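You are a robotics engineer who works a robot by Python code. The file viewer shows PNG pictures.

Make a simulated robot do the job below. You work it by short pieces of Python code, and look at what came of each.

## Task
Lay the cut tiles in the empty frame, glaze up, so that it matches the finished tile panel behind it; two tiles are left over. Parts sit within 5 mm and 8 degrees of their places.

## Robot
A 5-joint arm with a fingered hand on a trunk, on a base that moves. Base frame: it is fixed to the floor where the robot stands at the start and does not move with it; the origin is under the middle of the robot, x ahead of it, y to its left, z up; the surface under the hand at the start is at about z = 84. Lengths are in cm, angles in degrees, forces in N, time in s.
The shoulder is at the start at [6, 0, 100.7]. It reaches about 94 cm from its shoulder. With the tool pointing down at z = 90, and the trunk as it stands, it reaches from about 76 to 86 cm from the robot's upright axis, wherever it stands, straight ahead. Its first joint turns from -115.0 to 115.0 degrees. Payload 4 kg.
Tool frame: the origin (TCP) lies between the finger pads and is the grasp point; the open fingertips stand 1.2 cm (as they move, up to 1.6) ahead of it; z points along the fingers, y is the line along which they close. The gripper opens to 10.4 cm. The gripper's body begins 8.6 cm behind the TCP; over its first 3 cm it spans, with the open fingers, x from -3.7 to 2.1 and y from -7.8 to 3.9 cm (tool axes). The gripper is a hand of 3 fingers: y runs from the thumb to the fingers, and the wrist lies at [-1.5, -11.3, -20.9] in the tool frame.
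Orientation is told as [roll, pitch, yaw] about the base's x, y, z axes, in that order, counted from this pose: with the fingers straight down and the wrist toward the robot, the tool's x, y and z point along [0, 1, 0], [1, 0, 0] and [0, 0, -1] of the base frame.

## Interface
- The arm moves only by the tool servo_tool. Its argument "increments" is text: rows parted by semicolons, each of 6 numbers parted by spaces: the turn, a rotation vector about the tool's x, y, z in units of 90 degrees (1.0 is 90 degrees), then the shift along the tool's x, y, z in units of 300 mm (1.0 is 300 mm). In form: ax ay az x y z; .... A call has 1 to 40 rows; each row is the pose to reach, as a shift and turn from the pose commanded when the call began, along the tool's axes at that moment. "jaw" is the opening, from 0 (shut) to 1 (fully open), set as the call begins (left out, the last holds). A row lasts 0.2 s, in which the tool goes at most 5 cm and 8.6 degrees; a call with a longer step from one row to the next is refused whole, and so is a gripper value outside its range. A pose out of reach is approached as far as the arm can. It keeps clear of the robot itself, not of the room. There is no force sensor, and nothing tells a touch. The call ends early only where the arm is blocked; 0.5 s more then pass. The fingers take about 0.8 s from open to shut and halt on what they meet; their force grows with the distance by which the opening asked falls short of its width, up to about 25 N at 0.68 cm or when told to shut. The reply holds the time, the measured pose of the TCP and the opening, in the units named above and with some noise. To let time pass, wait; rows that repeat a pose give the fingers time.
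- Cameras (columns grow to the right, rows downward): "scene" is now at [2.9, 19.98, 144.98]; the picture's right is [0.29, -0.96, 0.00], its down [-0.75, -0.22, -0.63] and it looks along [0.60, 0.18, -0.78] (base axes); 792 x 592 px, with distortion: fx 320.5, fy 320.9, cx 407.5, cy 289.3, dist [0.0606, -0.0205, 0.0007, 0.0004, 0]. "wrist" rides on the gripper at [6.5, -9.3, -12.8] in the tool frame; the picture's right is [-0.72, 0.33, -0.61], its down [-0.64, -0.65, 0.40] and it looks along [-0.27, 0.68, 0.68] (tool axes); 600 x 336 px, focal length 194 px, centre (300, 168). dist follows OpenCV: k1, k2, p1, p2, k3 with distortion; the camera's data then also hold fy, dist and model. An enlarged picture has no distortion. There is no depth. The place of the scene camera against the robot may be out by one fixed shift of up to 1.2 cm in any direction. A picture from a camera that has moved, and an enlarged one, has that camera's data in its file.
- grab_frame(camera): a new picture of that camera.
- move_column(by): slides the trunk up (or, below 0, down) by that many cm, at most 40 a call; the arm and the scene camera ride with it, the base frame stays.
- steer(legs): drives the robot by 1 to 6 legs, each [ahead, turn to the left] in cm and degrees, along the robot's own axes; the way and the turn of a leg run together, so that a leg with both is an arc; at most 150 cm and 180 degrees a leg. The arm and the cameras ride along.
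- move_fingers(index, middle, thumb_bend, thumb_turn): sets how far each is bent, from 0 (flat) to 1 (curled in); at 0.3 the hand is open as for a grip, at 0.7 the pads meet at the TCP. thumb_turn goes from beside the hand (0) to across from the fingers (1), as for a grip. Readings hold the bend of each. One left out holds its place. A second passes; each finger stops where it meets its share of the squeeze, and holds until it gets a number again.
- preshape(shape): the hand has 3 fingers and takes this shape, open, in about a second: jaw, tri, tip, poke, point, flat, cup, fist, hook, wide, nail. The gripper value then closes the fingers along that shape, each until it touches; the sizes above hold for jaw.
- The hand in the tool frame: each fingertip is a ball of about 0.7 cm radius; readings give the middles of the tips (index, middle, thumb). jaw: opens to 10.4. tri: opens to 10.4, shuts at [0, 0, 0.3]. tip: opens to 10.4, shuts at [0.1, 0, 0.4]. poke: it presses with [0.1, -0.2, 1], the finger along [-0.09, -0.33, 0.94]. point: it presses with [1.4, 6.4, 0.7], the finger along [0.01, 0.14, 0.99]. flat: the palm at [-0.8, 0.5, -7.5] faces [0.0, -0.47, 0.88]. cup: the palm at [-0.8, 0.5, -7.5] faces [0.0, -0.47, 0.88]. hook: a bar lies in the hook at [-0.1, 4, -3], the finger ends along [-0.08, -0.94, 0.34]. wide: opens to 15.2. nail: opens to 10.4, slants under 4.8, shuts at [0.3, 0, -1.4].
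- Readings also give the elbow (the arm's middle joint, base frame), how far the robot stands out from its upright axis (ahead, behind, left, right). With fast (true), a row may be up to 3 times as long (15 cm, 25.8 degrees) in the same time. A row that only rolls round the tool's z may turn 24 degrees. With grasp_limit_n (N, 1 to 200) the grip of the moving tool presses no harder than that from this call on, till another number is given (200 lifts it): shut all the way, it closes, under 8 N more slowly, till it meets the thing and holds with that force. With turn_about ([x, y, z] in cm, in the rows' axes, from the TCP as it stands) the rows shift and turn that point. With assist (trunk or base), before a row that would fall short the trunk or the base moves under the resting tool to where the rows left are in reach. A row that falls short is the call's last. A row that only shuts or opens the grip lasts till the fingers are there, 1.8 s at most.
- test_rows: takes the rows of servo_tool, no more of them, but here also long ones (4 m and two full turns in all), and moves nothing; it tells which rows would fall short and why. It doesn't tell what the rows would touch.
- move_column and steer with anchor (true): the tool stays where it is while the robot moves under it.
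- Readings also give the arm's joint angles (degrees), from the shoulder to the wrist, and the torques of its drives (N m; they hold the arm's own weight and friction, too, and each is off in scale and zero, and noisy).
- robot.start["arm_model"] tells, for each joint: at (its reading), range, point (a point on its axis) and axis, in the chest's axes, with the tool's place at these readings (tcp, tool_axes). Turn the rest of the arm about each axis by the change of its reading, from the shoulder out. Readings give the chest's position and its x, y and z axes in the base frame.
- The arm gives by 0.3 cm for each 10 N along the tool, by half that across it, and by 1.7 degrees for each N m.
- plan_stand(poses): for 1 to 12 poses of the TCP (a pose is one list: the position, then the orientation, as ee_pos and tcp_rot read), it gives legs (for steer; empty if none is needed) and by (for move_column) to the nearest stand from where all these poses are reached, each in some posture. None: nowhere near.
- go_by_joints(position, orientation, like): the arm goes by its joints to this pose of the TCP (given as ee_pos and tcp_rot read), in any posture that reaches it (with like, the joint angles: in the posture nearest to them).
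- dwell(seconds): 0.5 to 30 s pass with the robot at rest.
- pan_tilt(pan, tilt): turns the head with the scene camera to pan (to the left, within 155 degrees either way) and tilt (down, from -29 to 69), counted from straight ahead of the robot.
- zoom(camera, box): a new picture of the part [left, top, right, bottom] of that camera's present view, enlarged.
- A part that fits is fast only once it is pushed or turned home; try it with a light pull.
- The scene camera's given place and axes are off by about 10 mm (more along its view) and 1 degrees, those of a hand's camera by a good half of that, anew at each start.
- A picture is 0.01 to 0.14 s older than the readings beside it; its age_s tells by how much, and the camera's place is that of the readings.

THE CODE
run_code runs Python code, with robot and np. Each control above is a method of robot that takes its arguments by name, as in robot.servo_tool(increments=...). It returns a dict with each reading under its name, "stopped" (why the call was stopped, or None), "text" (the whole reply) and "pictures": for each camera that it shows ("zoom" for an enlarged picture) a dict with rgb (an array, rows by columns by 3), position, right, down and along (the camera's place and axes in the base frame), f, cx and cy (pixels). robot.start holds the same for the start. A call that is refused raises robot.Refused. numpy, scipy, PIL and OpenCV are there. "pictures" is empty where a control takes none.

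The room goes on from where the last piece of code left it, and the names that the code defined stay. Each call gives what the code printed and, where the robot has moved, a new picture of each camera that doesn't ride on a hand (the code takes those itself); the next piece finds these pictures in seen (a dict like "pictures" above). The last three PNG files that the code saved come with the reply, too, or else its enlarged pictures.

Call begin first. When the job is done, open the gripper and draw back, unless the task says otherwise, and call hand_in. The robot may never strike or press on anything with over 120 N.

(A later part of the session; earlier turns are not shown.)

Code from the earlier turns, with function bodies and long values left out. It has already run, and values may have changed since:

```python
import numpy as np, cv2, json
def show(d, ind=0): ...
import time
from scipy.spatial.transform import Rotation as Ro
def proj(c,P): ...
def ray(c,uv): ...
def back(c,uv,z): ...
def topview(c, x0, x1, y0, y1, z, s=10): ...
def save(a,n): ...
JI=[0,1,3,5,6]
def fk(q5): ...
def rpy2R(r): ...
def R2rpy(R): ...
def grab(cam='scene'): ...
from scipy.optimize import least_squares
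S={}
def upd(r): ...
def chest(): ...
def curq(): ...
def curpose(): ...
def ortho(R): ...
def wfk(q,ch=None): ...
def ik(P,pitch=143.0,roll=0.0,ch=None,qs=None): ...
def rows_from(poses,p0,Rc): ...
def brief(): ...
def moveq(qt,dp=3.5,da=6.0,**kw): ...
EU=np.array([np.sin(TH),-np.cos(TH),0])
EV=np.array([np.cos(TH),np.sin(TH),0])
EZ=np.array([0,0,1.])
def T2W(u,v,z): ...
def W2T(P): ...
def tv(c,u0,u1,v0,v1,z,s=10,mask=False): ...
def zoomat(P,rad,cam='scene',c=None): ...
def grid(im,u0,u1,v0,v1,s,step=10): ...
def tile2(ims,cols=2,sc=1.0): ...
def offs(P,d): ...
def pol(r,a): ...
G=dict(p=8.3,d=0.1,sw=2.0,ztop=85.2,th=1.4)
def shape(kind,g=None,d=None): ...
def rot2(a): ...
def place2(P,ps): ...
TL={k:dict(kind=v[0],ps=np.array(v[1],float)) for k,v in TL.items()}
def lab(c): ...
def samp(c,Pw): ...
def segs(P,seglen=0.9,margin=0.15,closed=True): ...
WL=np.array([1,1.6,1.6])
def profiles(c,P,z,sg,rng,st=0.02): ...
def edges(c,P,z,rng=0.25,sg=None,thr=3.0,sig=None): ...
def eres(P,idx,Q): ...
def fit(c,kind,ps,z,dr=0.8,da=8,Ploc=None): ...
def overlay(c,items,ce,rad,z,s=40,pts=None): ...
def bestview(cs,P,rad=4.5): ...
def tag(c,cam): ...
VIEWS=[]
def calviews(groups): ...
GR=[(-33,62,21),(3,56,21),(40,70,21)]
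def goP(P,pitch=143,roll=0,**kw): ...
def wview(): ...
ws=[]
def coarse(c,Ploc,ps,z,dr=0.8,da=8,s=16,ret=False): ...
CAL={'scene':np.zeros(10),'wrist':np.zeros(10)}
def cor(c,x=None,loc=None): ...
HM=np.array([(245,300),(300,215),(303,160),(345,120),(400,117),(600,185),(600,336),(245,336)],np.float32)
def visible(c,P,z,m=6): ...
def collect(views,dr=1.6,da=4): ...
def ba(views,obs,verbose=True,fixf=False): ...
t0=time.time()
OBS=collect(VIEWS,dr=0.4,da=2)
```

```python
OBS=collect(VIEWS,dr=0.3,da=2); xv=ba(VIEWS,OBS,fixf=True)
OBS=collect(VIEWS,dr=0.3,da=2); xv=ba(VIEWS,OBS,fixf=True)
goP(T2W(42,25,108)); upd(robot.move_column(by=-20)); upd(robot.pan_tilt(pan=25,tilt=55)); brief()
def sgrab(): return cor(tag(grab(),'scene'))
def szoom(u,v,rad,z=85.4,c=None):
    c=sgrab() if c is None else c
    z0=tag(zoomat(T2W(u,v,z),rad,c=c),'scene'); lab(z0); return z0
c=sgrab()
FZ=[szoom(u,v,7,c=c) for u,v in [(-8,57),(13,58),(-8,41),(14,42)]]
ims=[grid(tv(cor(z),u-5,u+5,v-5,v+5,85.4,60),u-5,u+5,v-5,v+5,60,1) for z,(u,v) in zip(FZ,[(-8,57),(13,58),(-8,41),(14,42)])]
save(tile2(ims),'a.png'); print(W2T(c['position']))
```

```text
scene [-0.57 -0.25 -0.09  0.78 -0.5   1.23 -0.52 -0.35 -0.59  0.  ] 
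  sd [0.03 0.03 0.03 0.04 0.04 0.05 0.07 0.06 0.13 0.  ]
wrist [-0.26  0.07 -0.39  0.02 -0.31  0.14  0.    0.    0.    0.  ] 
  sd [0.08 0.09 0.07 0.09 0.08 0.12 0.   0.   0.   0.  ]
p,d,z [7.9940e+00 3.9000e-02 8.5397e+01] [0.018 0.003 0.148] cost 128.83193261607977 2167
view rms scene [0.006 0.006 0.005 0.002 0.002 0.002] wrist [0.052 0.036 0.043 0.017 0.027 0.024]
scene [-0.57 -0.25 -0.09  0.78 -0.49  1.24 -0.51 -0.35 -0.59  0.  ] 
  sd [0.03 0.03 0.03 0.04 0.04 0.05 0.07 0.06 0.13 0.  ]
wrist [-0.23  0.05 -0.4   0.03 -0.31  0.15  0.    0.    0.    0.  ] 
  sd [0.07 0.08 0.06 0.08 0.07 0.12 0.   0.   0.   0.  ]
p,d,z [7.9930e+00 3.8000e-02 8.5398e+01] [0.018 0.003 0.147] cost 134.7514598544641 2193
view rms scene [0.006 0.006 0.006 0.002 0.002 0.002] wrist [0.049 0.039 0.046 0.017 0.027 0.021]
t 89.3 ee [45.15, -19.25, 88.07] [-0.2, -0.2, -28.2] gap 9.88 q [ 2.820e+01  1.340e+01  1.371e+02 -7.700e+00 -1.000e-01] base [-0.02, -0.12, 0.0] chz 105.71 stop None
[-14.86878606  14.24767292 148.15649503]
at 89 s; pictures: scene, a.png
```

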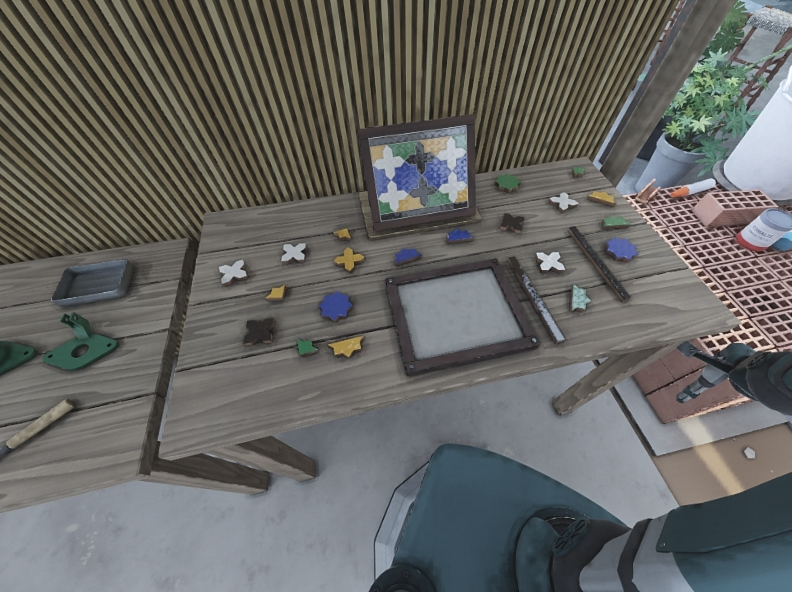

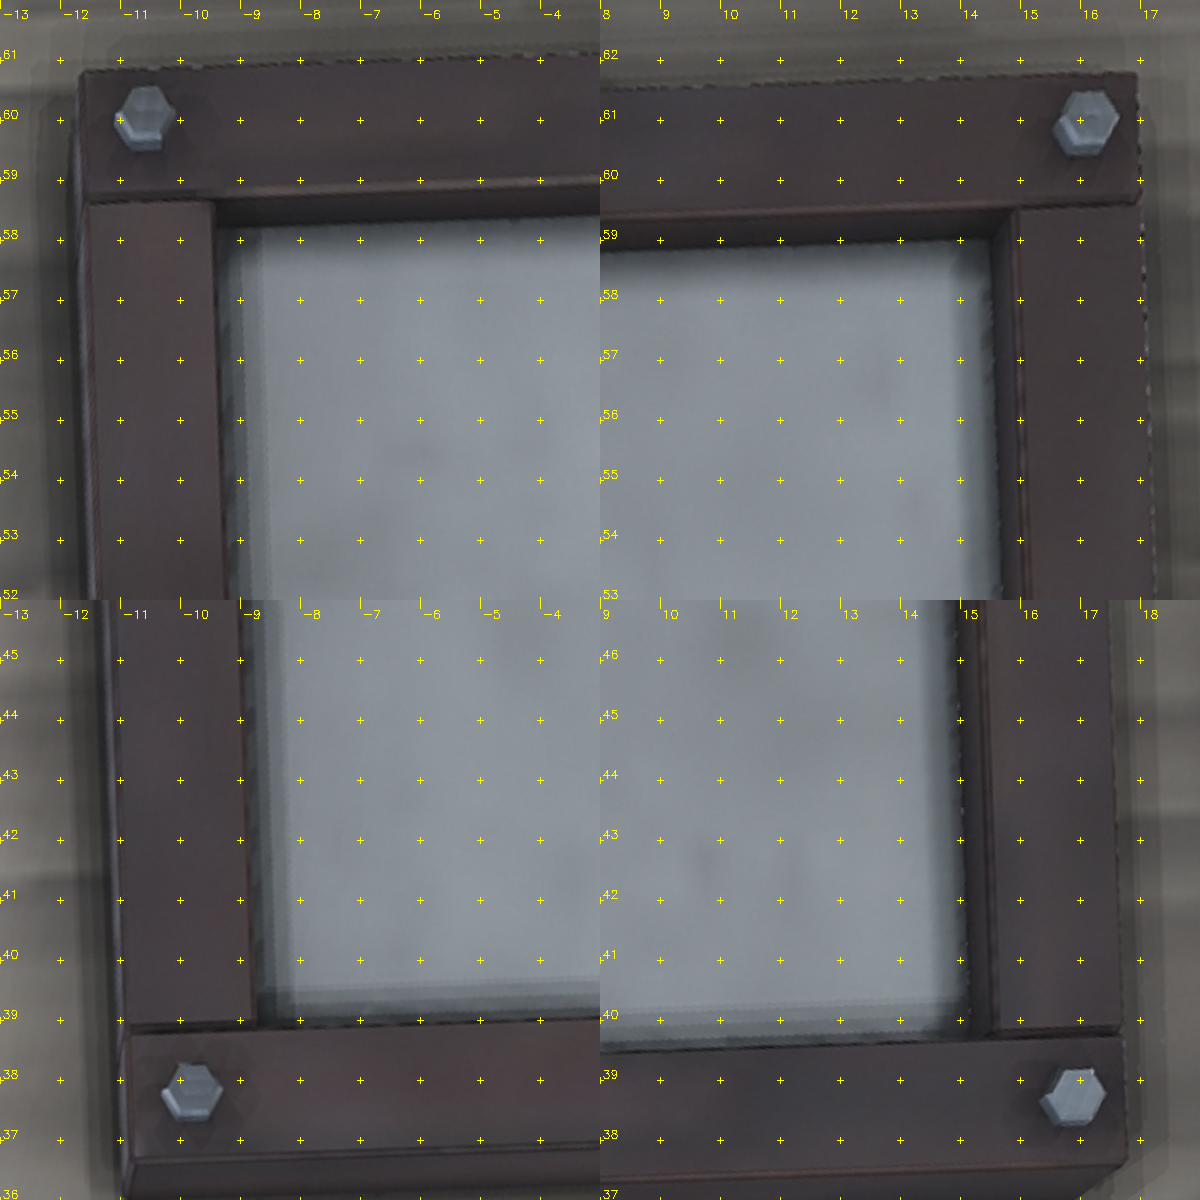

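```python
def basepose():
    x,y,h=S['robot x, y, heading']; t=W2T([x,y,0]); return np.array([t[0],t[1],h-36.0])
def wrap(a): return (a+180)%360-180
def travel(z=100,q1=0,r=42):
    p,R=curpose(); q=curq()
    if p[2]<z-4:
        goP([p[0],p[1],z],pitch=q[1]+q[2]+q[3],roll=q[4])
    cp,cR=chest(); a=np.radians(-q1)
    return goP(cp*[1,1,0]+cR@np.array([6+r*np.cos(a),r*np.sin(a),0])+[0,0,z])
def drive(u,v,h,tol=0.8):
    # h: heading from the table normal, left positive
    for it in range(2):
        b=basepose(); d=np.array([u,v])-b[:2]; L=np.linalg.norm(d)
        if L<(tol if it==0 else 3.0): break
        a=np.degrees(np.arctan2(-d[0],d[1]))
        opts=[(a,L),(wrap(a+180),-L)]
        opts=[o for o in opts if -45<=o[0]<=135]
        a,L=opts[0]
        if abs(a-b[2])>0.4: 
            r=upd(robot.steer(legs=[[0,float(a-b[2])]]))
            if r['stopped']: raise Exception(r['text'])
        b=basepose(); d=np.array([u,v])-b[:2]; hh=np.radians(b[2]); L=d@np.array([-np.sin(hh),np.cos(hh)])
        r=upd(robot.steer(legs=[[float(L),0]]))
        if r['stopped']: raise Exception(r['text'])
    b=basepose()
    if abs(h-b[2])>0.5:
        r=upd(robot.steer(legs=[[0,float(h-b[2])]]))
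        if r['stopped']: raise Exception(r['text'])
    return basepose()
t0=time.time()
travel(q1=30); brief(); print(S['stands out'])
print(drive(34,-1,5)); brief(); print(time.time()-t0)
def look(u,v,z=85.4,dpan=0,dtilt=0):
    cp,cR=chest(); d=cR.T@(T2W(u,v,z)-cp)-np.array([-5.5,17.5,45])
    upd(robot.pan_tilt(pan=float(np.degrees(np.arctan2(d[1],d[0]))+dpan),tilt=float(min(68,np.degrees(np.arctan2(-d[2],np.hypot(d[0],d[1])))+dtilt))))
n0=len(VIEWS); look(15,60); calviews(GR+[(42,85,16)])
c=sgrab(); FZ+=[szoom(u,v,7,c=c) for u,v in [(-8,57),(13,58),(-8,41),(14,42)]]
ob=collect(VIEWS[n0:],dr=1.5,da=4)
for o in ob: print(o['v'],o['k'],np.round(o['ps']-TL[o['k']]['ps'],2))
save(VIEWS[-1]['rgb'],'a.png')
```

```text
t 91.1 ee [42.56, -20.85, 100.08] [0.0, -0.2, -31.9] gap 9.88 q [ 3.180e+01 -5.700e+00  1.337e+02  1.480e+01  1.000e-01] base [-0.02, -0.12, 0.0] chz 105.71 stop None
[48.6, 28.6, 32.6, 32.6]
[33.77241877 -0.69334722  4.5       ]
t 102.8 ee [65.04, -16.25, 100.05] [-0.1, -0.2, 8.7] gap 9.88 q [ 3.190e+01 -5.500e+00  1.337e+02  1.470e+01 -1.000e-01] base [19.29, -27.73, 40.5] chz 105.81 stop None
8.968910217285156
0 wc1 [ 0.47  0.11 -0.03]
0 wc2 [ 0.47  0.11 -0.04]
0 kc1 [ 0.49  0.12 -0.08]
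0 yc [ 0.47  0.1  -0.11]
0 bs1 [0.47 0.11 0.  ]
0 yh1 [0.47 0.11 0.01]
0 yq1 [0.47 0.11 0.04]
0 yq2 [ 0.45  0.11 -0.19]
0 gq1 [0.47 0.12 0.13]
1 bh1 [ 0.44  0.11 -0.03]
2 wc3 [0.45 0.13 0.02]
2 wc4 [ 0.46  0.12 -0.01]
2 kc2 [0.48 0.12 0.11]
2 bs2 [0.48 0.12 0.01]
2 yh2 [ 0.46  0.13 -0.3 ]
2 gh1 [ 0.47  0.14 -0.12]
3 wc4 [ 0.47  0.11 -0.01]
3 kc2 [0.48 0.11 0.09]
3 gs [ 0.46  0.1  -0.06]
3 yh2 [ 0.46  0.11 -0.12]
3 gh1 [ 0.47  0.12 -0.13]
at 104 s; pictures: scene, a.png
```

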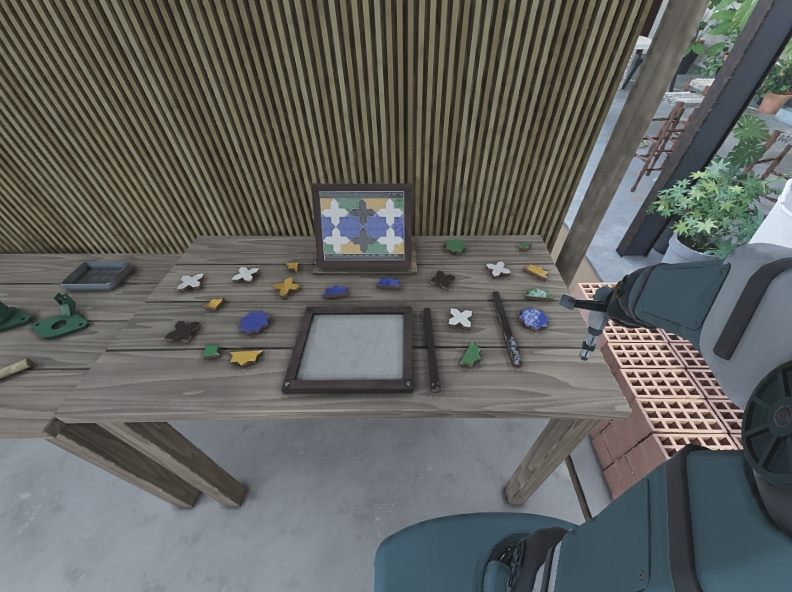

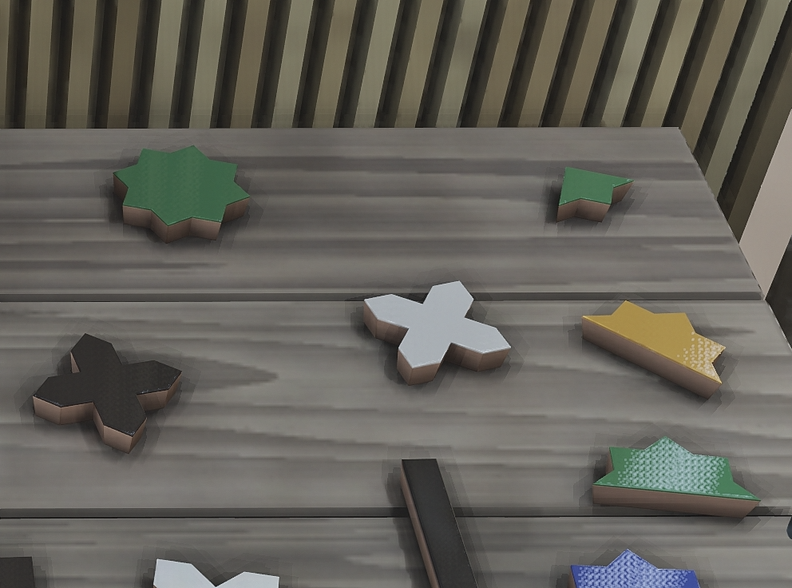

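```python
def cor(c,x=None):
    x=CAL[c['cam']] if x is None else x
    R=ortho(np.array([c['right'],c['down'],c['along']]).T)
    p=np.array(c['position'])+R@x[3:6]+x[6:9]
    R=R@Ro.from_rotvec(np.radians(x[:3])).as_matrix()
    o={k:v for k,v in c.items()}; o.update(position=p,right=R[:,0],down=R[:,1],along=R[:,2])
    return o
c=cor(VIEWS[-1]); TL['gq2']['ps']=fit(c,'quar',[52.3,93,-58],85.4,dr=2,da=14)[0]; print(TL['gq2'])
OBS=collect(VIEWS,dr=0.3,da=2); xv=ba(VIEWS,OBS,fixf=True)
# frame: x = cu,cv,ang,W,H,zrim,zfloor
FR=np.array([3.05,49.2,1.85,24.3,19.7,85.4,84.5])
def rect(W,H): return np.array([[-W/2,-H/2],[W/2,-H/2],[W/2,H/2],[-W/2,H/2]])
fviews=FZ+[v for v in VIEWS if v['cam']=='scene']
for it in range(3):
    fo=[]
    P=place2(rect(*FR[3:5]),FR[:3])
    for c0 in FZ:
        c=cor(c0); cp=W2T(c['position'])
        for i in range(4):
            far=eres(P,np.array([i]),cp[None,:2])[0]<0
            zi=6 if far else 5
            sg=[s for s in segs(P,0.7,0.8) if s[0]==i]
            E=edges(c,P,FR[zi],0.25 if it==0 else 0.12,sg,thr=2)
            if len(E): fo.append((c,zi,E[:,0],proj(c,T2W(E[:,1],E[:,2],FR[zi]))))
            if far:
                E=edges(c,P,FR[5],0.15,sg,thr=0.7)
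                if len(E): fo.append((c,5,E[:,0],proj(c,T2W(E[:,1],E[:,2],FR[5]))))
    def f(x): return np.concatenate([eres(place2(rect(*x[3:5]),x[:3]),i,W2T(back(c,uv,x[zi]))) for c,zi,i,uv in fo])
    s=least_squares(f,FR,loss='cauchy',f_scale=0.03); FR=s.x; print(FR.round(3),np.median(abs(s.fun)),len(s.fun))
P=place2(rect(*FR[3:5]),FR[:3])
ims=[overlay(cor(z),[P],(u,v),3,FR[5],60) for z,(u,v) in zip(FZ,[(-9,58),(15,59),(-9,39),(15,40)]*2)]
save(tile2(ims,4),'a.png')
```

```text
{'kind': 'quar', 'ps': array([ 52.55509876,  92.38242205, -62.95522321])}
scene [-0.57 -0.26 -0.09  0.78 -0.5   1.25 -0.53 -0.34 -0.56 -0.  ] 
  sd [0.02 0.02 0.02 0.03 0.04 0.04 0.06 0.06 0.13 0.  ]
wrist [-0.26  0.07 -0.41  0.02 -0.35  0.18  0.    0.    0.    0.  ] 
  sd [0.07 0.08 0.06 0.08 0.07 0.11 0.   0.   0.   0.  ]
p,d,z [8.000e+00 3.900e-02 8.535e+01] [0.013 0.003 0.126] cost 153.1695922433281 2621
view rms scene [0.006 0.006 0.006 0.002 0.002 0.002] wrist [0.05  0.035 0.039 0.014 0.026 0.024]
[ 3.099 49.501  1.991 24.496 19.814 85.041 84.267] 0.018794905475071788 259
[ 3.094 49.497  1.986 24.492 19.819 85.059 84.279] 0.006315520011754894 214
[ 3.094 49.493  1.981 24.49  19.821 85.068 84.283] 0.006923772649644611 215
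at 104 s; pictures: a.png
```

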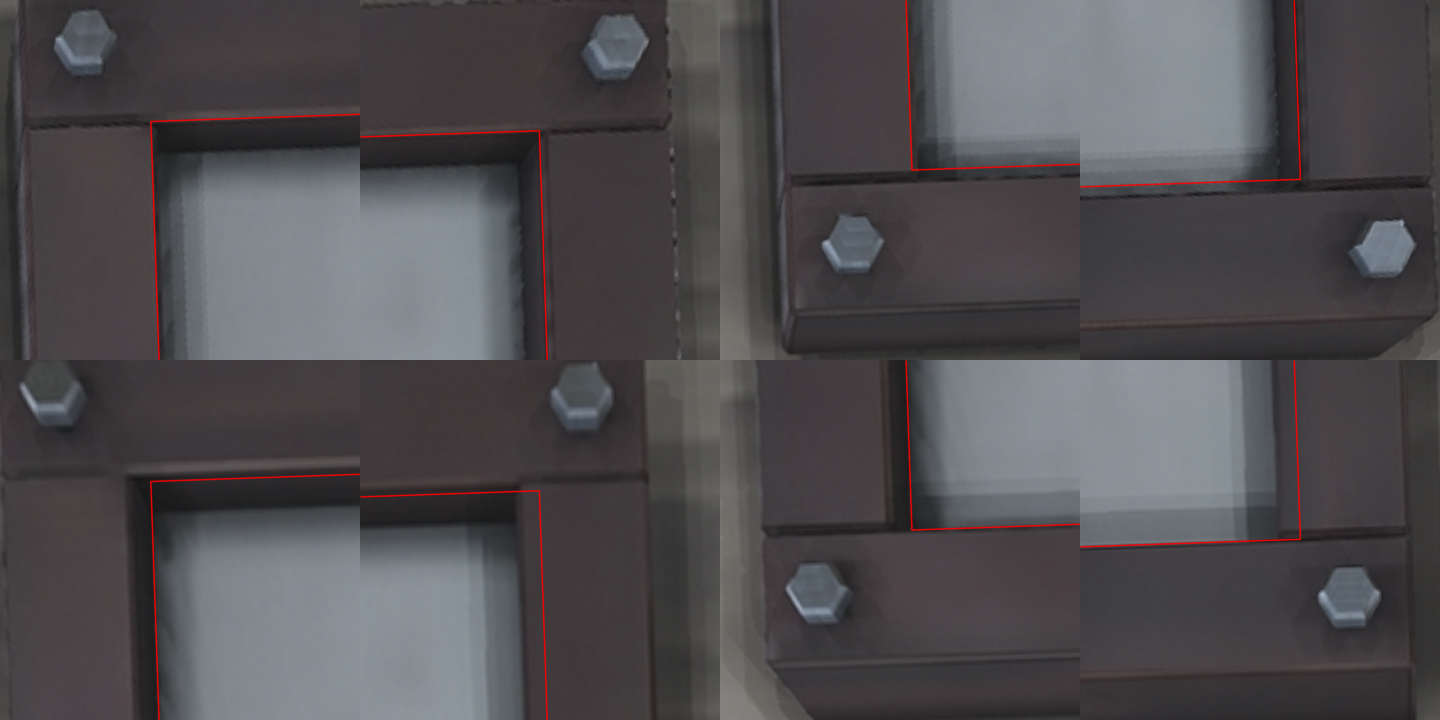

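```python
FR=np.array([2.87,49.04,1.98,24.18,19.57,85.85,85.05])
for it in range(3):
    fo=[]
    P=place2(rect(*FR[3:5]),FR[:3])
    for c0 in FZ:
        c=cor(c0); cp=W2T(c['position'])
        for i in range(4):
            far=eres(P,np.array([i]),cp[None,:2])[0]<0
            zi=6 if far else 5
            sg=[s for s in segs(P,0.7,0.8) if s[0]==i]
            E=edges(c,P,FR[zi],0.15 if it==0 else 0.1,sg,thr=2)
            if len(E): fo.append((c,zi,E[:,0],proj(c,T2W(E[:,1],E[:,2],FR[zi]))))
            if far:
                E=edges(c,P,FR[5],0.1,sg,thr=0.7)
                if len(E): fo.append((c,5,E[:,0],proj(c,T2W(E[:,1],E[:,2],FR[5]))))
    def f(x): return np.concatenate([eres(place2(rect(*x[3:5]),x[:3]),i,W2T(back(c,uv,x[zi]))) for c,zi,i,uv in fo])
    s=least_squares(f,FR,loss='cauchy',f_scale=0.03); FR=s.x; print(FR.round(3),np.median(abs(s.fun)),len(s.fun))
P=place2(rect(*FR[3:5]),FR[:3])
ims=[overlay(cor(z),[P],(u,v),3,FR[5],60) for z,(u,v) in zip(FZ,[(-9,58),(15,59),(-9,39),(15,40)]*2)]
save(tile2(ims,4),'a.png')
# table height from texture matching between two far-apart views
ca=cor(FZ[2]); cb=cor(FZ[6])
def ncc(ca,cb,box,zs):
    out=[]
    for z in zs:
        a=tv(ca,*box,z,25).astype(np.float32).mean(-1); b=tv(cb,*box,z,25).astype(np.float32).mean(-1)
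        hp=lambda i: cv2.GaussianBlur(i,(0,0),1.5)-cv2.GaussianBlur(i,(0,0),12)
        out.append(np.corrcoef(hp(a).ravel(),hp(b).ravel())[0,1])
    return np.array(out)
zz=np.arange(83,86.5,0.05)
for nm,ca,cb,box in [('floor',cor(VIEWS[1]),cor(VIEWS[-3]),(-6,12,42,56)),('table',cor(VIEWS[0]),cor(VIEWS[-4]),(-19,-14,48,63)),('table',cor(VIEWS[2]),cor(VIEWS[-2]),(32,38,64,80))]:
    n=ncc(ca,cb,box,zz); print(nm,zz[n.argmax()].round(2),n.max().round(2))
c=sgrab()
z1=szoom(*TL['bh2']['ps'][:2],5,c=c); z2=szoom(*TL['wc3']['ps'][:2],5,c=c)
ims=[]
for z,k in [(z1,'bh2'),(z2,'wc3')]:
    c=cor(z); im=c['rgb'].copy(); P=place2(shape(TL[k]['kind']),TL[k]['ps']); uvc=proj(c,T2W(*P.mean(0),85))
    im=cv2.resize(im,None,fx=3,fy=3,interpolation=cv2.INTER_CUBIC)
    for zt,col in [(G['ztop'],(255,0,0)),(84.0,(0,255,255))]:
        for uv in proj(c,T2W(P[:,0],P[:,1],zt)): cv2.circle(im,(int(uv[0]*3+1),int(uv[1]*3+1)),2,col,-1)
    x,y=(uvc*3).astype(int); ims.append(im[y-250:y+250,x-380:x+380])
save(tile2(ims),'b.png')
```

```text
[ 2.871 49.058  1.992 24.203 19.588 85.84  85.066] 0.00896058202863903 261
[ 2.862 49.041  1.991 24.209 19.57  85.873 85.098] 0.007460241449742971 227
[ 2.862 49.039  1.996 24.209 19.568 85.876 85.102] 0.006633299920793034 224
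floor 85.1 0.92
table 83.75 0.99
table 83.9 0.98
at 104 s; pictures: a.png, b.png
```

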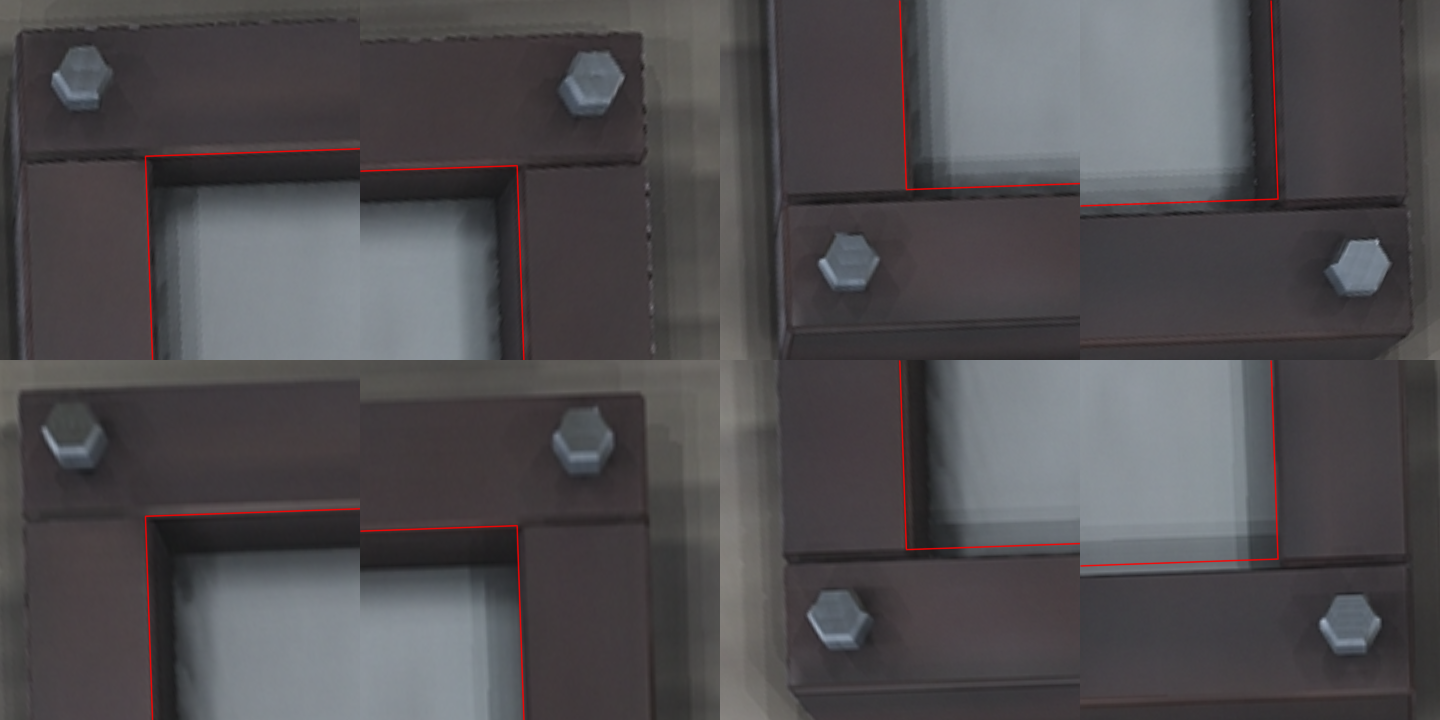

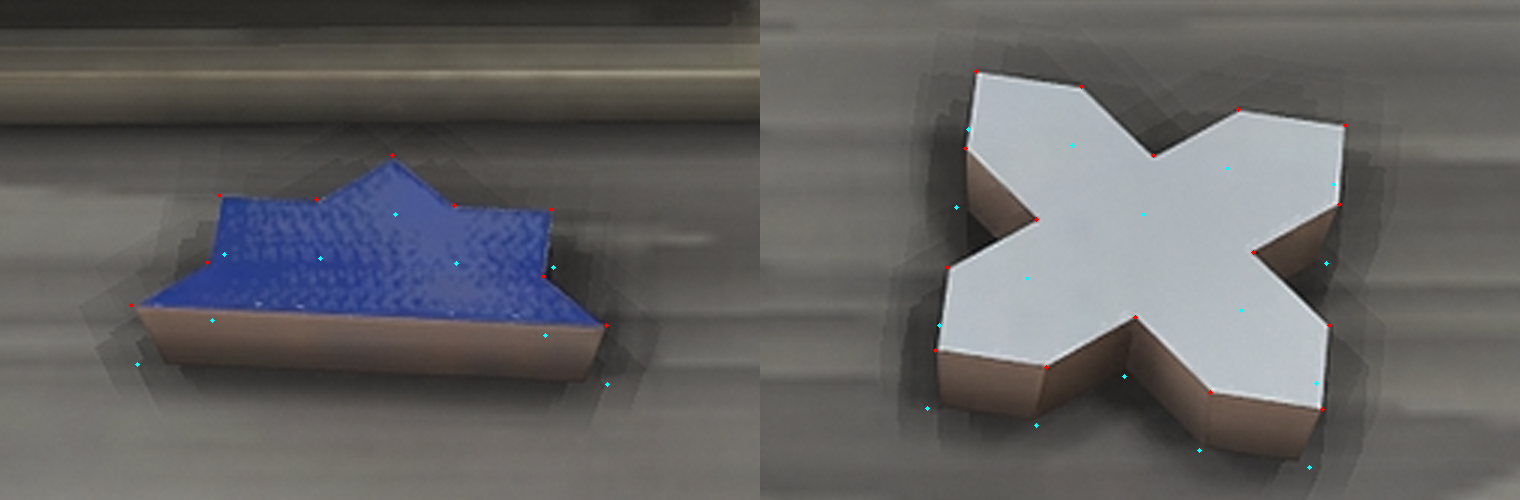

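```python
ZT=83.85; ZF=85.10; ZR=85.88; TK=1.5; G['p']=8.0; G['d']=0.05; G['sw']=1.7; G['ztop']=85.35
goP(T2W(42,44,95))
def jaw(j,n=1,**kw): return upd(robot.servo_tool(increments=';'.join(['0 0 0 0 0 0']*n),jaw=float(j),**kw))
def avg(n=4):
    L=[]
    for i in range(n):
        r=upd(robot.dwell(seconds=0.5)); L.append(np.r_[r['ee_pos'],r['tcp_rot'],np.ravel(r['fingertips']),curq(),r['finger_gap'],np.array(r['joint torques'])[JI]])
    L=np.array(L); m=L.mean(0)
    return dict(p=m[:3],R=rpy2R(m[3:6]),rpy=m[3:6],tips=m[6:15].reshape(3,3),q=m[15:20],gap=m[20],tq=m[21:],sd=L.std(0))
t0=time.time(); a=avg(12); print(time.time()-t0); print(a['sd'].round(3)); print(a['p']-wfk(a['q'])[0], W2T(a['p']))
for shp in ['tip','jaw']:
    upd(robot.preshape(shape=shp))
    for j in [0.8,0.7,0.6,0.5,0.4,0.3,0.2,0.1,0.3,0.5]:
        jaw(j); a=avg(2); print(shp,j,a['gap'].round(2),a['tips'].round(2).tolist())
upd(robot.preshape(shape='tip')); jaw(0.45)
look(42,44,95); c=sgrab(); a=avg(3)
z=cor(szoom(42,44,6,z=97,c=c)); im=z['rgb'].copy()
def drawtips(im,c,a,which=(0,2)):
    for i in which:
        P=a['p']+a['R']@a['tips'][i]; uv=proj(c,P); r=0.7*c['f']/((P-c['position'])@c['along'])
        cv2.circle(im,(int(uv[0]*16),int(uv[1]*16)),int(r*16),(255,0,0),1,cv2.LINE_AA,4)
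    return im
def wzoom(box=(170,105,400,300)):
    z=tag(robot.zoom(camera='wrist',box=list(box))['pictures']['zoom'],'wrist'); lab(z); return z
w=cor(wzoom())
save(tile2([drawtips(im,z,a),cv2.resize(drawtips(w['rgb'].copy(),w,a),None,fx=1.5,fy=1.5)]),'a.png')
```

```text
5.105499267578125
[0.    0.003 0.    0.    0.    0.    0.    0.    0.    0.    0.    0.
 0.    0.    0.    0.    0.    0.    0.    0.    0.    0.052 0.116 0.096
 0.026 0.008]
[ 0.06176129  0.01352165 -0.07446915] [42.08183464 44.02245992 95.        ]
tip 0.8 8.16 [[-0.02, 4.74, 0.43], [-0.91, -0.3, -4.64], [-0.01, -4.94, 0.23]]
tip 0.7 7.49 [[-0.08, 4.32, 0.4], [-0.91, -0.3, -4.64], [-0.03, -4.42, 0.32]]
tip 0.6 6.35 [[0.0, 3.83, 0.48], [-0.91, -0.3, -4.64], [0.04, -3.91, 0.31]]
tip 0.5 5.17 [[0.04, 3.28, 0.37], [-0.91, -0.3, -4.64], [-0.03, -3.35, 0.32]]
tip 0.4 4.16 [[0.02, 2.81, 0.37], [-0.91, -0.3, -4.64], [-0.04, -2.86, 0.3]]
tip 0.3 3.04 [[0.0, 2.27, 0.43], [-0.87, -0.36, -4.7], [0.05, -2.36, 0.27]]
tip 0.2 2.14 [[-0.05, 1.77, 0.36], [-0.92, -0.42, -4.73], [0.05, -1.94, 0.3]]
tip 0.1 1.06 [[0.07, 1.2, 0.41], [-0.92, -0.42, -4.73], [0.06, -1.36, 0.34]]
tip 0.3 2.97 [[0.06, 2.24, 0.41], [-0.92, -0.42, -4.73], [0.03, -2.34, 0.29]]
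tip 0.5 5.13 [[0.13, 3.39, 0.44], [-0.92, -0.42, -4.73], [-0.08, -3.39, 0.29]]
jaw 0.8 8.34 [[0.54, 4.58, 0.66], [-1.08, 4.62, 0.38], [-0.02, -4.33, 0.32]]
jaw 0.7 7.5 [[0.59, 4.34, 0.45], [-1.14, 4.26, 0.39], [0.03, -4.38, 0.2]]
jaw 0.6 6.35 [[0.68, 3.78, 0.39], [-0.99, 3.8, 0.33], [-0.02, -3.9, 0.25]]
jaw 0.5 5.07 [[0.57, 3.3, 0.31], [-1.08, 3.18, 0.45], [0.07, -3.4, 0.35]]
jaw 0.4 4.11 [[0.56, 2.85, 0.43], [-1.1, 2.82, 0.3], [-0.06, -2.78, 0.31]]
jaw 0.3 3.16 [[0.6, 2.32, 0.4], [-1.15, 2.27, 0.34], [0.05, -2.36, 0.34]]
jaw 0.2 2.08 [[0.63, 1.72, 0.41], [-0.98, 1.78, 0.46], [-0.01, -1.76, 0.28]]
jaw 0.1 1.08 [[0.59, 1.14, 0.37], [-1.14, 1.17, 0.39], [0.0, -1.37, 0.32]]
jaw 0.3 3.18 [[0.6, 2.32, 0.32], [-1.11, 2.24, 0.31], [0.05, -2.34, 0.2]]
jaw 0.5 5.13 [[0.59, 3.25, 0.42], [-1.06, 3.33, 0.41], [-0.02, -3.39, 0.41]]
at 160 s; pictures: scene, a.png
```

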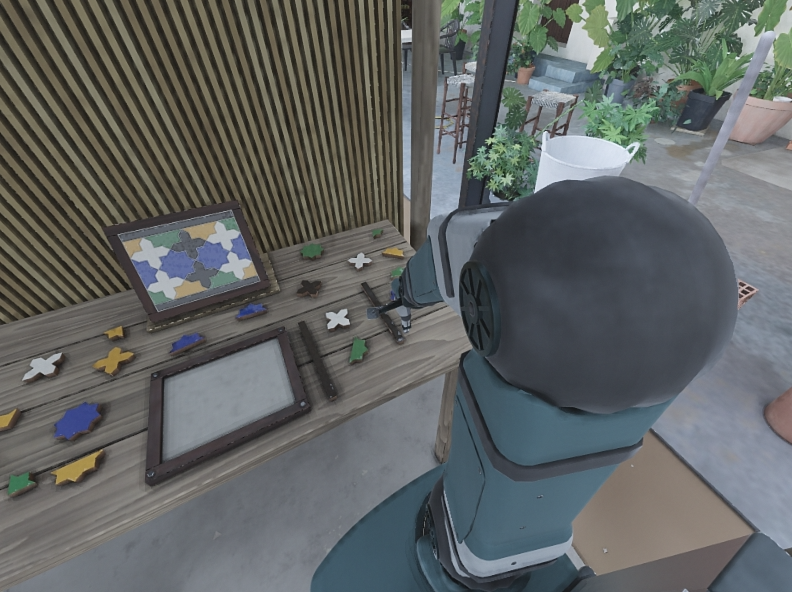

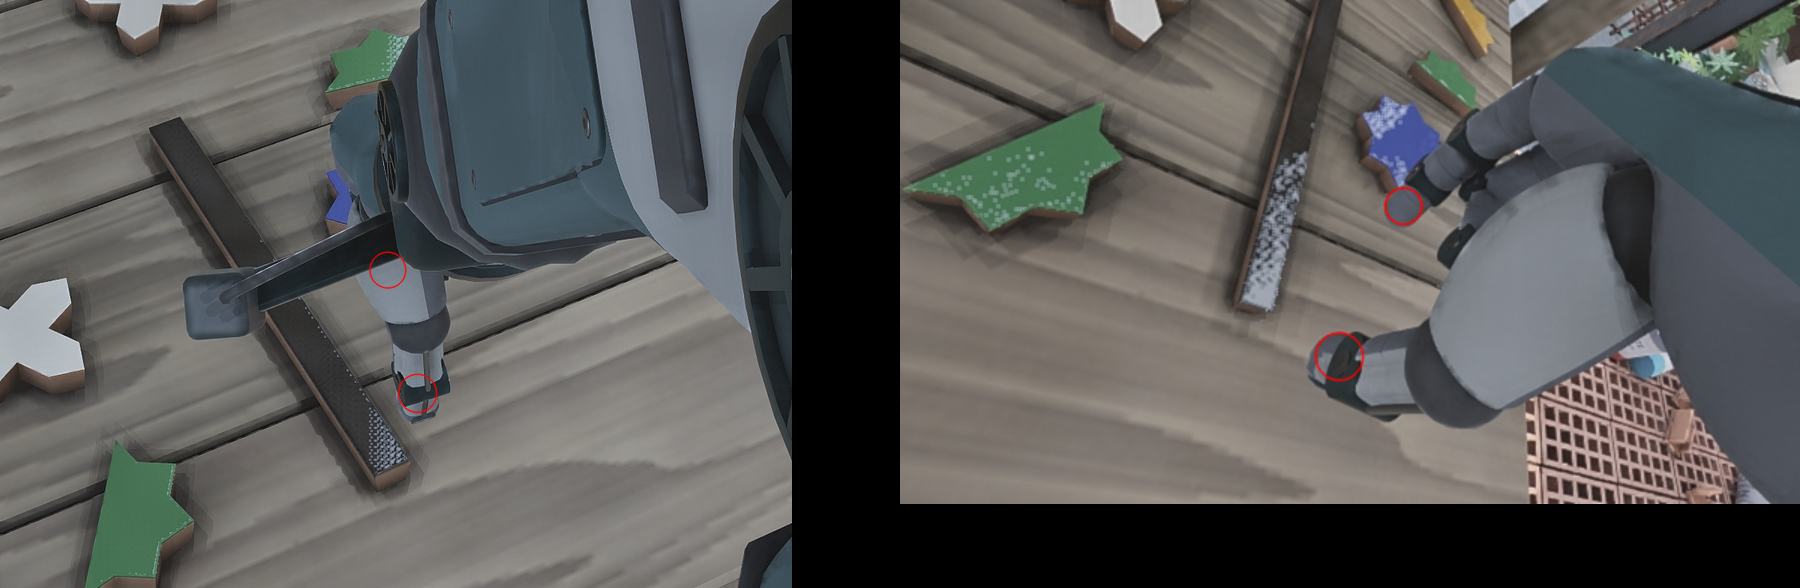

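```python
def rel(dW,n=None,step=1.0,Rw=None,hold=0,**kw):
    p,R=wfk(curq()); dW=np.array(dW,float)
    q=curq(); pt=p+dW
    q2,ok=ik(pt,q[1]+q[2]+q[3],q[4])
    if not ok: raise Exception('no ik %s'%q2.round(1))
    R2=wfk(q2)[1] if Rw is None else Rw@wfk(q2)[1]
    rv=Ro.from_matrix(R.T@R2).as_rotvec()
    n=n or max(1,int(np.ceil(max(np.linalg.norm(dW)/step,np.degrees(np.linalg.norm(rv))/4))))
    poses=[(p+dW*s,R@Ro.from_rotvec(rv*s).as_matrix()) for s in np.arange(1,n+1)/n]
    r=upd(robot.servo_tool(increments=rows_from(poses+poses[-1:]*hold,p,R),**kw))
    if r['stopped']: print('STOP',r['stopped'])
    return r
goP(T2W(51,45,90)); goP(T2W(51,45,85.7),dp=1.0); brief()
tq0=None
for i in range(11):
    rel([0,0,-0.1]); a=avg(3)
    print(i,W2T(a['p']).round(2),a['tips'][[0,2]].round(2).tolist(),a['tq'].round(2))
    if tq0 is None: tq0=a['tq']
    if abs(a['tq'][1]-tq0[1])>3.5: break
w=cor(wzoom()); save(drawtips(w['rgb'].copy(),w,a),'a.png')
rel([0,0,5]); brief()
```

```text
t 162.5 ee [66.41, -14.99, 85.75] [-0.1, 0.1, 10.5] gap 4.63 q [ 3.030e+01  1.740e+01  1.372e+02 -1.150e+01 -1.000e-01] base [19.29, -27.73, 40.6] chz 105.82 stop None
0 [50.97 45.02 85.48] [[-0.01, 3.12, 0.32], [-0.04, -3.12, 0.3]] [  0.2  -15.9   -5.97  -0.45   0.15]
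1 [51.14 44.97 85.45] [[-0.01, 3.12, 0.32], [-0.04, -3.12, 0.3]] [  0.18 -15.86  -5.94  -0.45   0.15]
2 [51.03 45.03 85.29] [[-0.01, 3.12, 0.32], [-0.04, -3.12, 0.3]] [  0.21 -15.88  -5.94  -0.45   0.13]
3 [51.12 45.02 85.25] [[-0.01, 3.12, 0.32], [-0.04, -3.12, 0.3]] [  0.17 -15.82  -5.93  -0.45   0.13]
4 [51.11 45.04 85.23] [[-0.03, 3.05, 0.35], [-0.04, -3.11, 0.28]] [  0.19 -14.34  -4.53  -0.18   0.12]
5 [51.13 45.04 85.24] [[0.04, 3.06, 0.42], [0.01, -3.09, 0.36]] [ -0.19 -12.62  -3.64  -0.     0.11]
6 [51.04 45.05 85.09] [[0.02, 3.01, 0.38], [0.06, -3.05, 0.3]] [  0.38 -12.42  -3.44   0.06   0.06]
7 [51.06 45.07 85.08] [[0.06, 3.02, 0.47], [-0.01, -3.04, 0.29]] [ 2.700e-01 -1.118e+01 -2.810e+00  2.500e-01  1.000e-02]
t 179.9 ee [66.51, -14.72, 89.95] [0.1, -0.1, 10.3] gap 4.62 q [ 3.020e+01  1.030e+01  1.366e+02 -4.000e+00  1.000e-01] base [19.29, -27.73, 40.6] chz 105.7 stop None
at 180 s; pictures: scene, a.png
```

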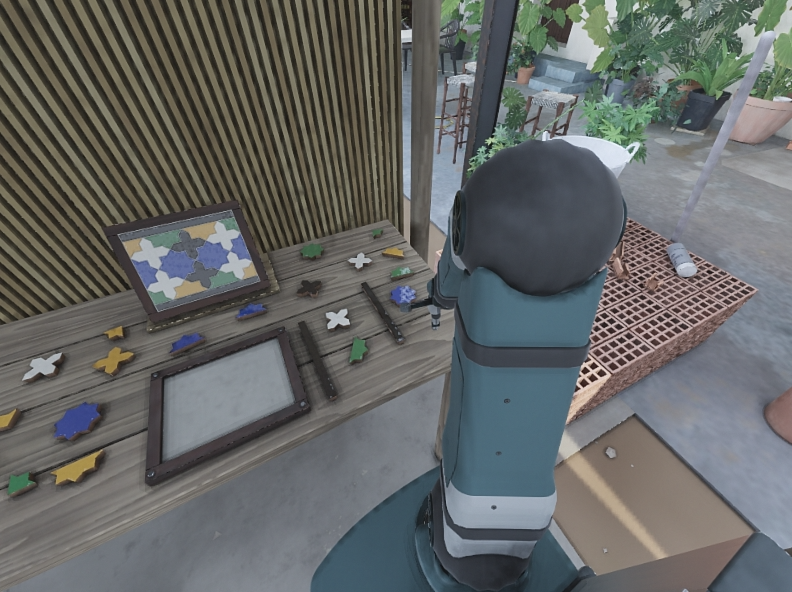

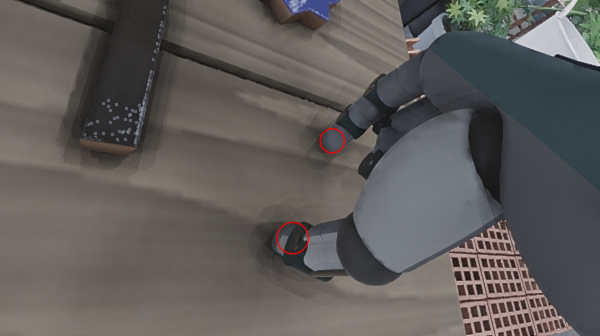

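```python
ZTOUCH=85.25
RWT=np.array([EU,EV,EZ])   # world -> table
def rloc(pitch,roll):
    p,R=fk([0,20,100,pitch-120,roll]); return p,ortho(R)
def pr_for(psi,lean=0.0):
    def f(x):
        y=rloc(*x)[1][:,1]; return [np.degrees(np.arctan2(y[1],y[0]))-psi,np.degrees(np.arcsin(y[2]))-lean]
    return least_squares(f,[143,-psi]).x
def toolaz(R): return wrap(np.degrees(np.arctan2(R[1,1],R[0,1]))-36)
def dirT(az): a=np.radians(az); return np.array([-np.sin(a),np.cos(a)])
def vmax(u): return float(np.interp(u,[-30,-15,20,40],[-1,1,2,1.5]))
def stand_for(P,A,pr,q1=0,vm=None,rmin=44):
    p,R=rloc(*pr); psi=np.degrees(np.arctan2(R[1,1],R[0,1])); az=A-psi; lat=p[1]
    h=az+q1; rho=rmin
    while True:
        b=np.array(P[:2])-rho*dirT(az)-lat*dirT(az+90)-6*dirT(h)
        if b[1]<=(vmax(b[0]) if vm is None else vm): break
        rho+=0.25
    return b,h,rho
def chest_for(b,h,z=None):
    return T2W(b[0],b[1],S['chest position'][2] if z is None else z), Ro.from_euler('z',h+36,degrees=True).as_matrix()
def az_at(P,pr,b,h):
    ch=chest_for(b,h); d=np.array(P[:2])-(b+6*dirT(h)); p,R=rloc(*pr)
    return np.degrees(np.arctan2(-d[0],d[1])-np.arcsin(p[1]/np.linalg.norm(d))+np.arctan2(R[1,1],R[0,1]))
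def curb():
    t=W2T(chest()[0]); cR=chest()[1]; return t[:2],wrap(np.degrees(np.arctan2(cR[1,0],cR[0,0]))-36)
def turn_for(P,A,pr,lim=40):
    b,h=curb(); d=np.array(P[:2])-b; a0=np.degrees(np.arctan2(-d[0],d[1]))
    hs=a0+np.arange(-lim,lim+.1,0.25); e=np.array([az_at(P,pr,b,x)-A for x in hs]); j=np.abs(e).argmin()
    return hs[j]-h,e[j]
def gostand(P,A,pr,tol=0.35,vm=None,ztr=100,lim=35):
    b,h,rho=stand_for(P,A,pr,vm=vm)
    bc,hc=curb(); dh,e=turn_for(P,A,pr,lim)
    if abs(e)>0.1 or np.linalg.norm(np.array(P[:2])-bc)>max(78,rho+6.5) or np.linalg.norm(np.array(P[:2])-bc)<46:
        if not(-75<b[0]<41.5) or rho>80.5: raise Exception('bad stand %s %.1f'%(b,rho))
        q=curq(); retract(ztr)
        drive(b[0],b[1],h)
    for it in range(3):
        b,h=curb()
        if abs(az_at(P,pr,b,h)-A)<tol: break
        dh,e=turn_for(P,A,pr,lim+5)
        if abs(dh)>12: retract(ztr)
        r=upd(robot.steer(legs=[[0,float(dh)]]))
        if r['stopped']: raise Exception(r['text'])
    b,h=curb(); print('stand',b.round(1),round(h,1),'az err',round(az_at(P,pr,b,h)-A,2))
def retract(z=100,r=42):
    p,R=curpose(); q=curq(); pr=PR[0]
    if p[2]<z-5: rel([0,0,z-4-p[2]],step=2.5)
    cp,cR=chest(); tgt=cp*[1,1,0]+cR@np.array([6+r,0,0])+[0,0,z]
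    if np.linalg.norm(tgt-curpose()[0])>3: goP(tgt,*pr)
PR=[np.array([143.0,0.0])]
def settle(P,pr=None,n=2,tol=0.09):
    # P world; correct position (and pitch/roll) by relative moves
    for it in range(n):
        p,R=curpose(); d=np.array(P)-p; Rw=None; ang=0
        if pr is not None:
            q,ok=ik(P,*pr); Rt=wfk(q)[1]; qn=curq(); q2,_=ik(P,qn[1]+qn[2]+qn[3],qn[4])
            Rw=Rt@wfk(q2)[1].T; ang=np.degrees(Ro.from_matrix(Rw).magnitude())
            if ang<0.4: Rw=None; ang=0
        if np.linalg.norm(d)<tol and ang==0: break
        rel(d,Rw=Rw,hold=1)
def goT(u,v,z,pr,dp=3.0):
    P=T2W(u,v,z); goP(P,*pr,dp=dp); settle(P,pr)
def wfit(k,w=None,z=None,dr=0.6,da=4):
    w=cor(wzoom(WB)) if w is None else w
    ps,E,e=fit(w,TL[k]['kind'],TL[k]['ps'],G['ztop'] if z is None else z,dr,da)
    return ps,E,e,w
WB=(150,95,400,315)
for psi in [0,10,20,30,35]:
    pr=pr_for(psi); print(psi,pr.round(1),rloc(*pr)[1][:,2].round(2),rloc(*pr)[0].round(1))
k='bs2'; ps=TL[k]['ps']; A=ps[2]-22.5; pr=pr_for(0); PR[0]=pr
print(ps,A,stand_for(ps,A,pr))
gostand(ps,A,pr)
jaw(0.72); goT(ps[0],ps[1],95,pr); goT(ps[0],ps[1],88,pr); brief(); print(W2T(S['ee_pos']),toolaz(curpose()[1]))
p2,E,e,w=wfit(k); print(p2-ps,len(E),e)
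def drawpoly(im,c,P,z,col=(255,0,0)):
    Pw=T2W(P[:,0],P[:,1],z) if P.shape[1]==2 else P
    cv2.polylines(im,[np.round(proj(c,Pw)*16).astype(np.int32)],True,col,1,cv2.LINE_AA,4); return im
save(drawpoly(w['rgb'].copy(),w,place2(shape('star'),ps),G['ztop']),'a.png')
```

```text
0 [143.  -0.] [-0.  0. -1.] [65.   1.5 -4.8]
10 [142.3 -12.6] [ 0.02 -0.13 -0.99] [65.1  0.7 -4.8]
20 [140.2 -25.4] [ 0.09 -0.26 -0.96] [65.8 -0.2 -4.4]
30 [136.  -38.8] [ 0.22 -0.38 -0.9 ] [67.4 -1.  -3.4]
35 [132.7 -45.9] [ 0.3  -0.43 -0.85] [68.6 -1.5 -2.5]
[48.87496188 58.92151894 -1.60394979] -24.10394979345301 (array([24.92373865,  1.71497416]), np.float64(-24.103949793835916), 56.0)
stand [25.   1.5] -23.4 az err 0.07
t 197.3 ee [76.23, -4.86, 87.97] [0.0, -0.1, 11.8] gap 7.81 q [  0.8  28.2 112.3   2.5   0. ] base [16.07, -19.2, 12.9] chz 105.81 stop None
[48.73869237 58.81472916 87.97      ] -24.19999999999999
[-0.07970345 -0.09355622 -0.08343435] 15 0.005616351819355159
at 197 s; pictures: scene, a.png
```

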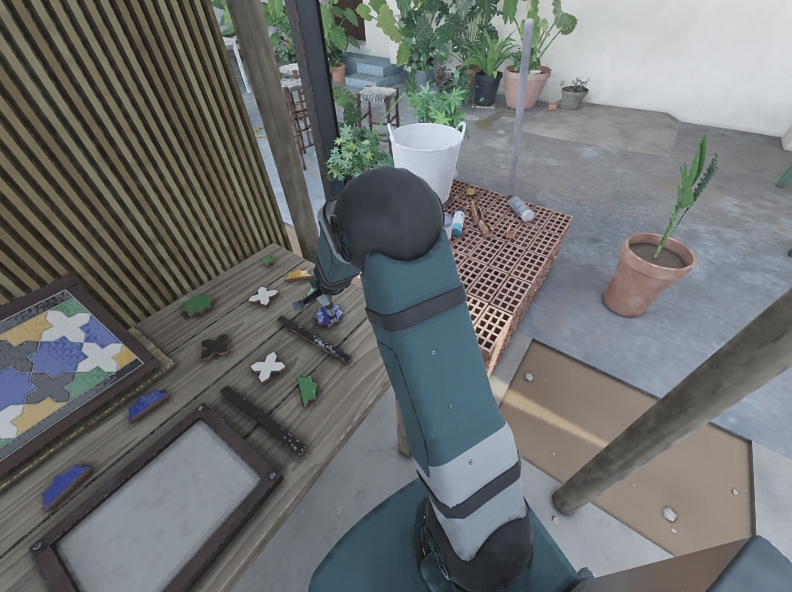

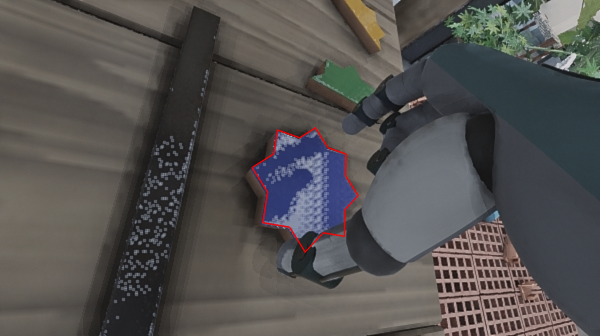

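```python
WB=(160,130,409,270)
settle(T2W(*(ps[:2]+0.5*(p2-ps)[:2]),88),pr)
rel([0,0,85.6-curpose()[0][2]],step=0.8,hold=1); brief()
w0=cor(wzoom(WB)); a0=avg(1)
jaw(0.0,n=4,grasp_limit_n=10); brief(); a1=avg(1); print(a1['tips'][[0,2]])
w1=cor(wzoom(WB))
rel([0,0,3],step=0.6,hold=1); brief(); a2=avg(1); print(a2['tips'][[0,2]],a0['tq'],a1['tq'],a2['tq'])
w2=cor(wzoom(WB))
# wrist camera in the tool frame
Ls=[(v['ee'][1].T@(np.array(v['position'])-v['ee'][0]),v['ee'][1].T@np.array([v['right'],v['down'],v['along']]).T) for v in VIEWS if v['cam']=='wrist']
CT=np.mean([l[0] for l in Ls],0); CR=ortho(np.mean([l[1] for l in Ls],0)); print(CT,np.std([l[0] for l in Ls],0))
ims=[]
for w,z in [(w0,85.35),(w1,85.35),(w2,88.35)]:
    p_,E,e=fit(w,'star',ps,z,0.4,4); print(p_-ps,len(E),e)
    ims.append(drawpoly(w['rgb'].copy(),w,place2(shape('star'),p_),z))
save(tile2(ims),'a.png')
```

```text
t 199.6 ee [76.29, -4.94, 85.46] [0.0, 0.0, 11.8] gap 7.81 q [ 7.000e-01  3.120e+01  1.125e+02 -7.000e-01  1.000e-01] base [16.07, -19.2, 12.9] chz 105.81 stop None
t 202.4 ee [76.32, -4.94, 85.41] [0.0, -0.1, 11.8] gap 5.56 q [ 8.000e-01  3.130e+01  1.125e+02 -8.000e-01  1.000e-01] base [16.07, -19.2, 12.9] chz 105.81 stop None
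[[ 0.15  3.65  0.45]
 [-0.04 -3.46  0.3 ]]
t 204.3 ee [76.45, -4.84, 88.58] [0.0, -0.1, 11.8] gap 5.56 q [7.000e-01 2.760e+01 1.121e+02 3.200e+00 1.000e-01] base [16.07, -19.2, 12.9] chz 105.81 stop None
[[ 0.15  3.65  0.45]
 [-0.04 -3.46  0.3 ]] [  0.18 -22.07  -7.58  -0.46   0.13] [  0.22 -22.42  -7.98  -0.53   0.15] [  0.18 -21.61  -8.87  -0.57   0.15]
[  6.51881654  -9.31667924 -12.79954305] [0.0891311  0.05771266 0.06901959]
[ 0.00426522 -0.00217282 -0.18469471] 12 0.015015760279654178
[-0.03159349  0.06144529  0.14722751] 11 0.011710987636625581
[-0.03881265  0.18528631 -0.33532006] 12 0.015294949473241864
at 205 s; pictures: scene, a.png
```

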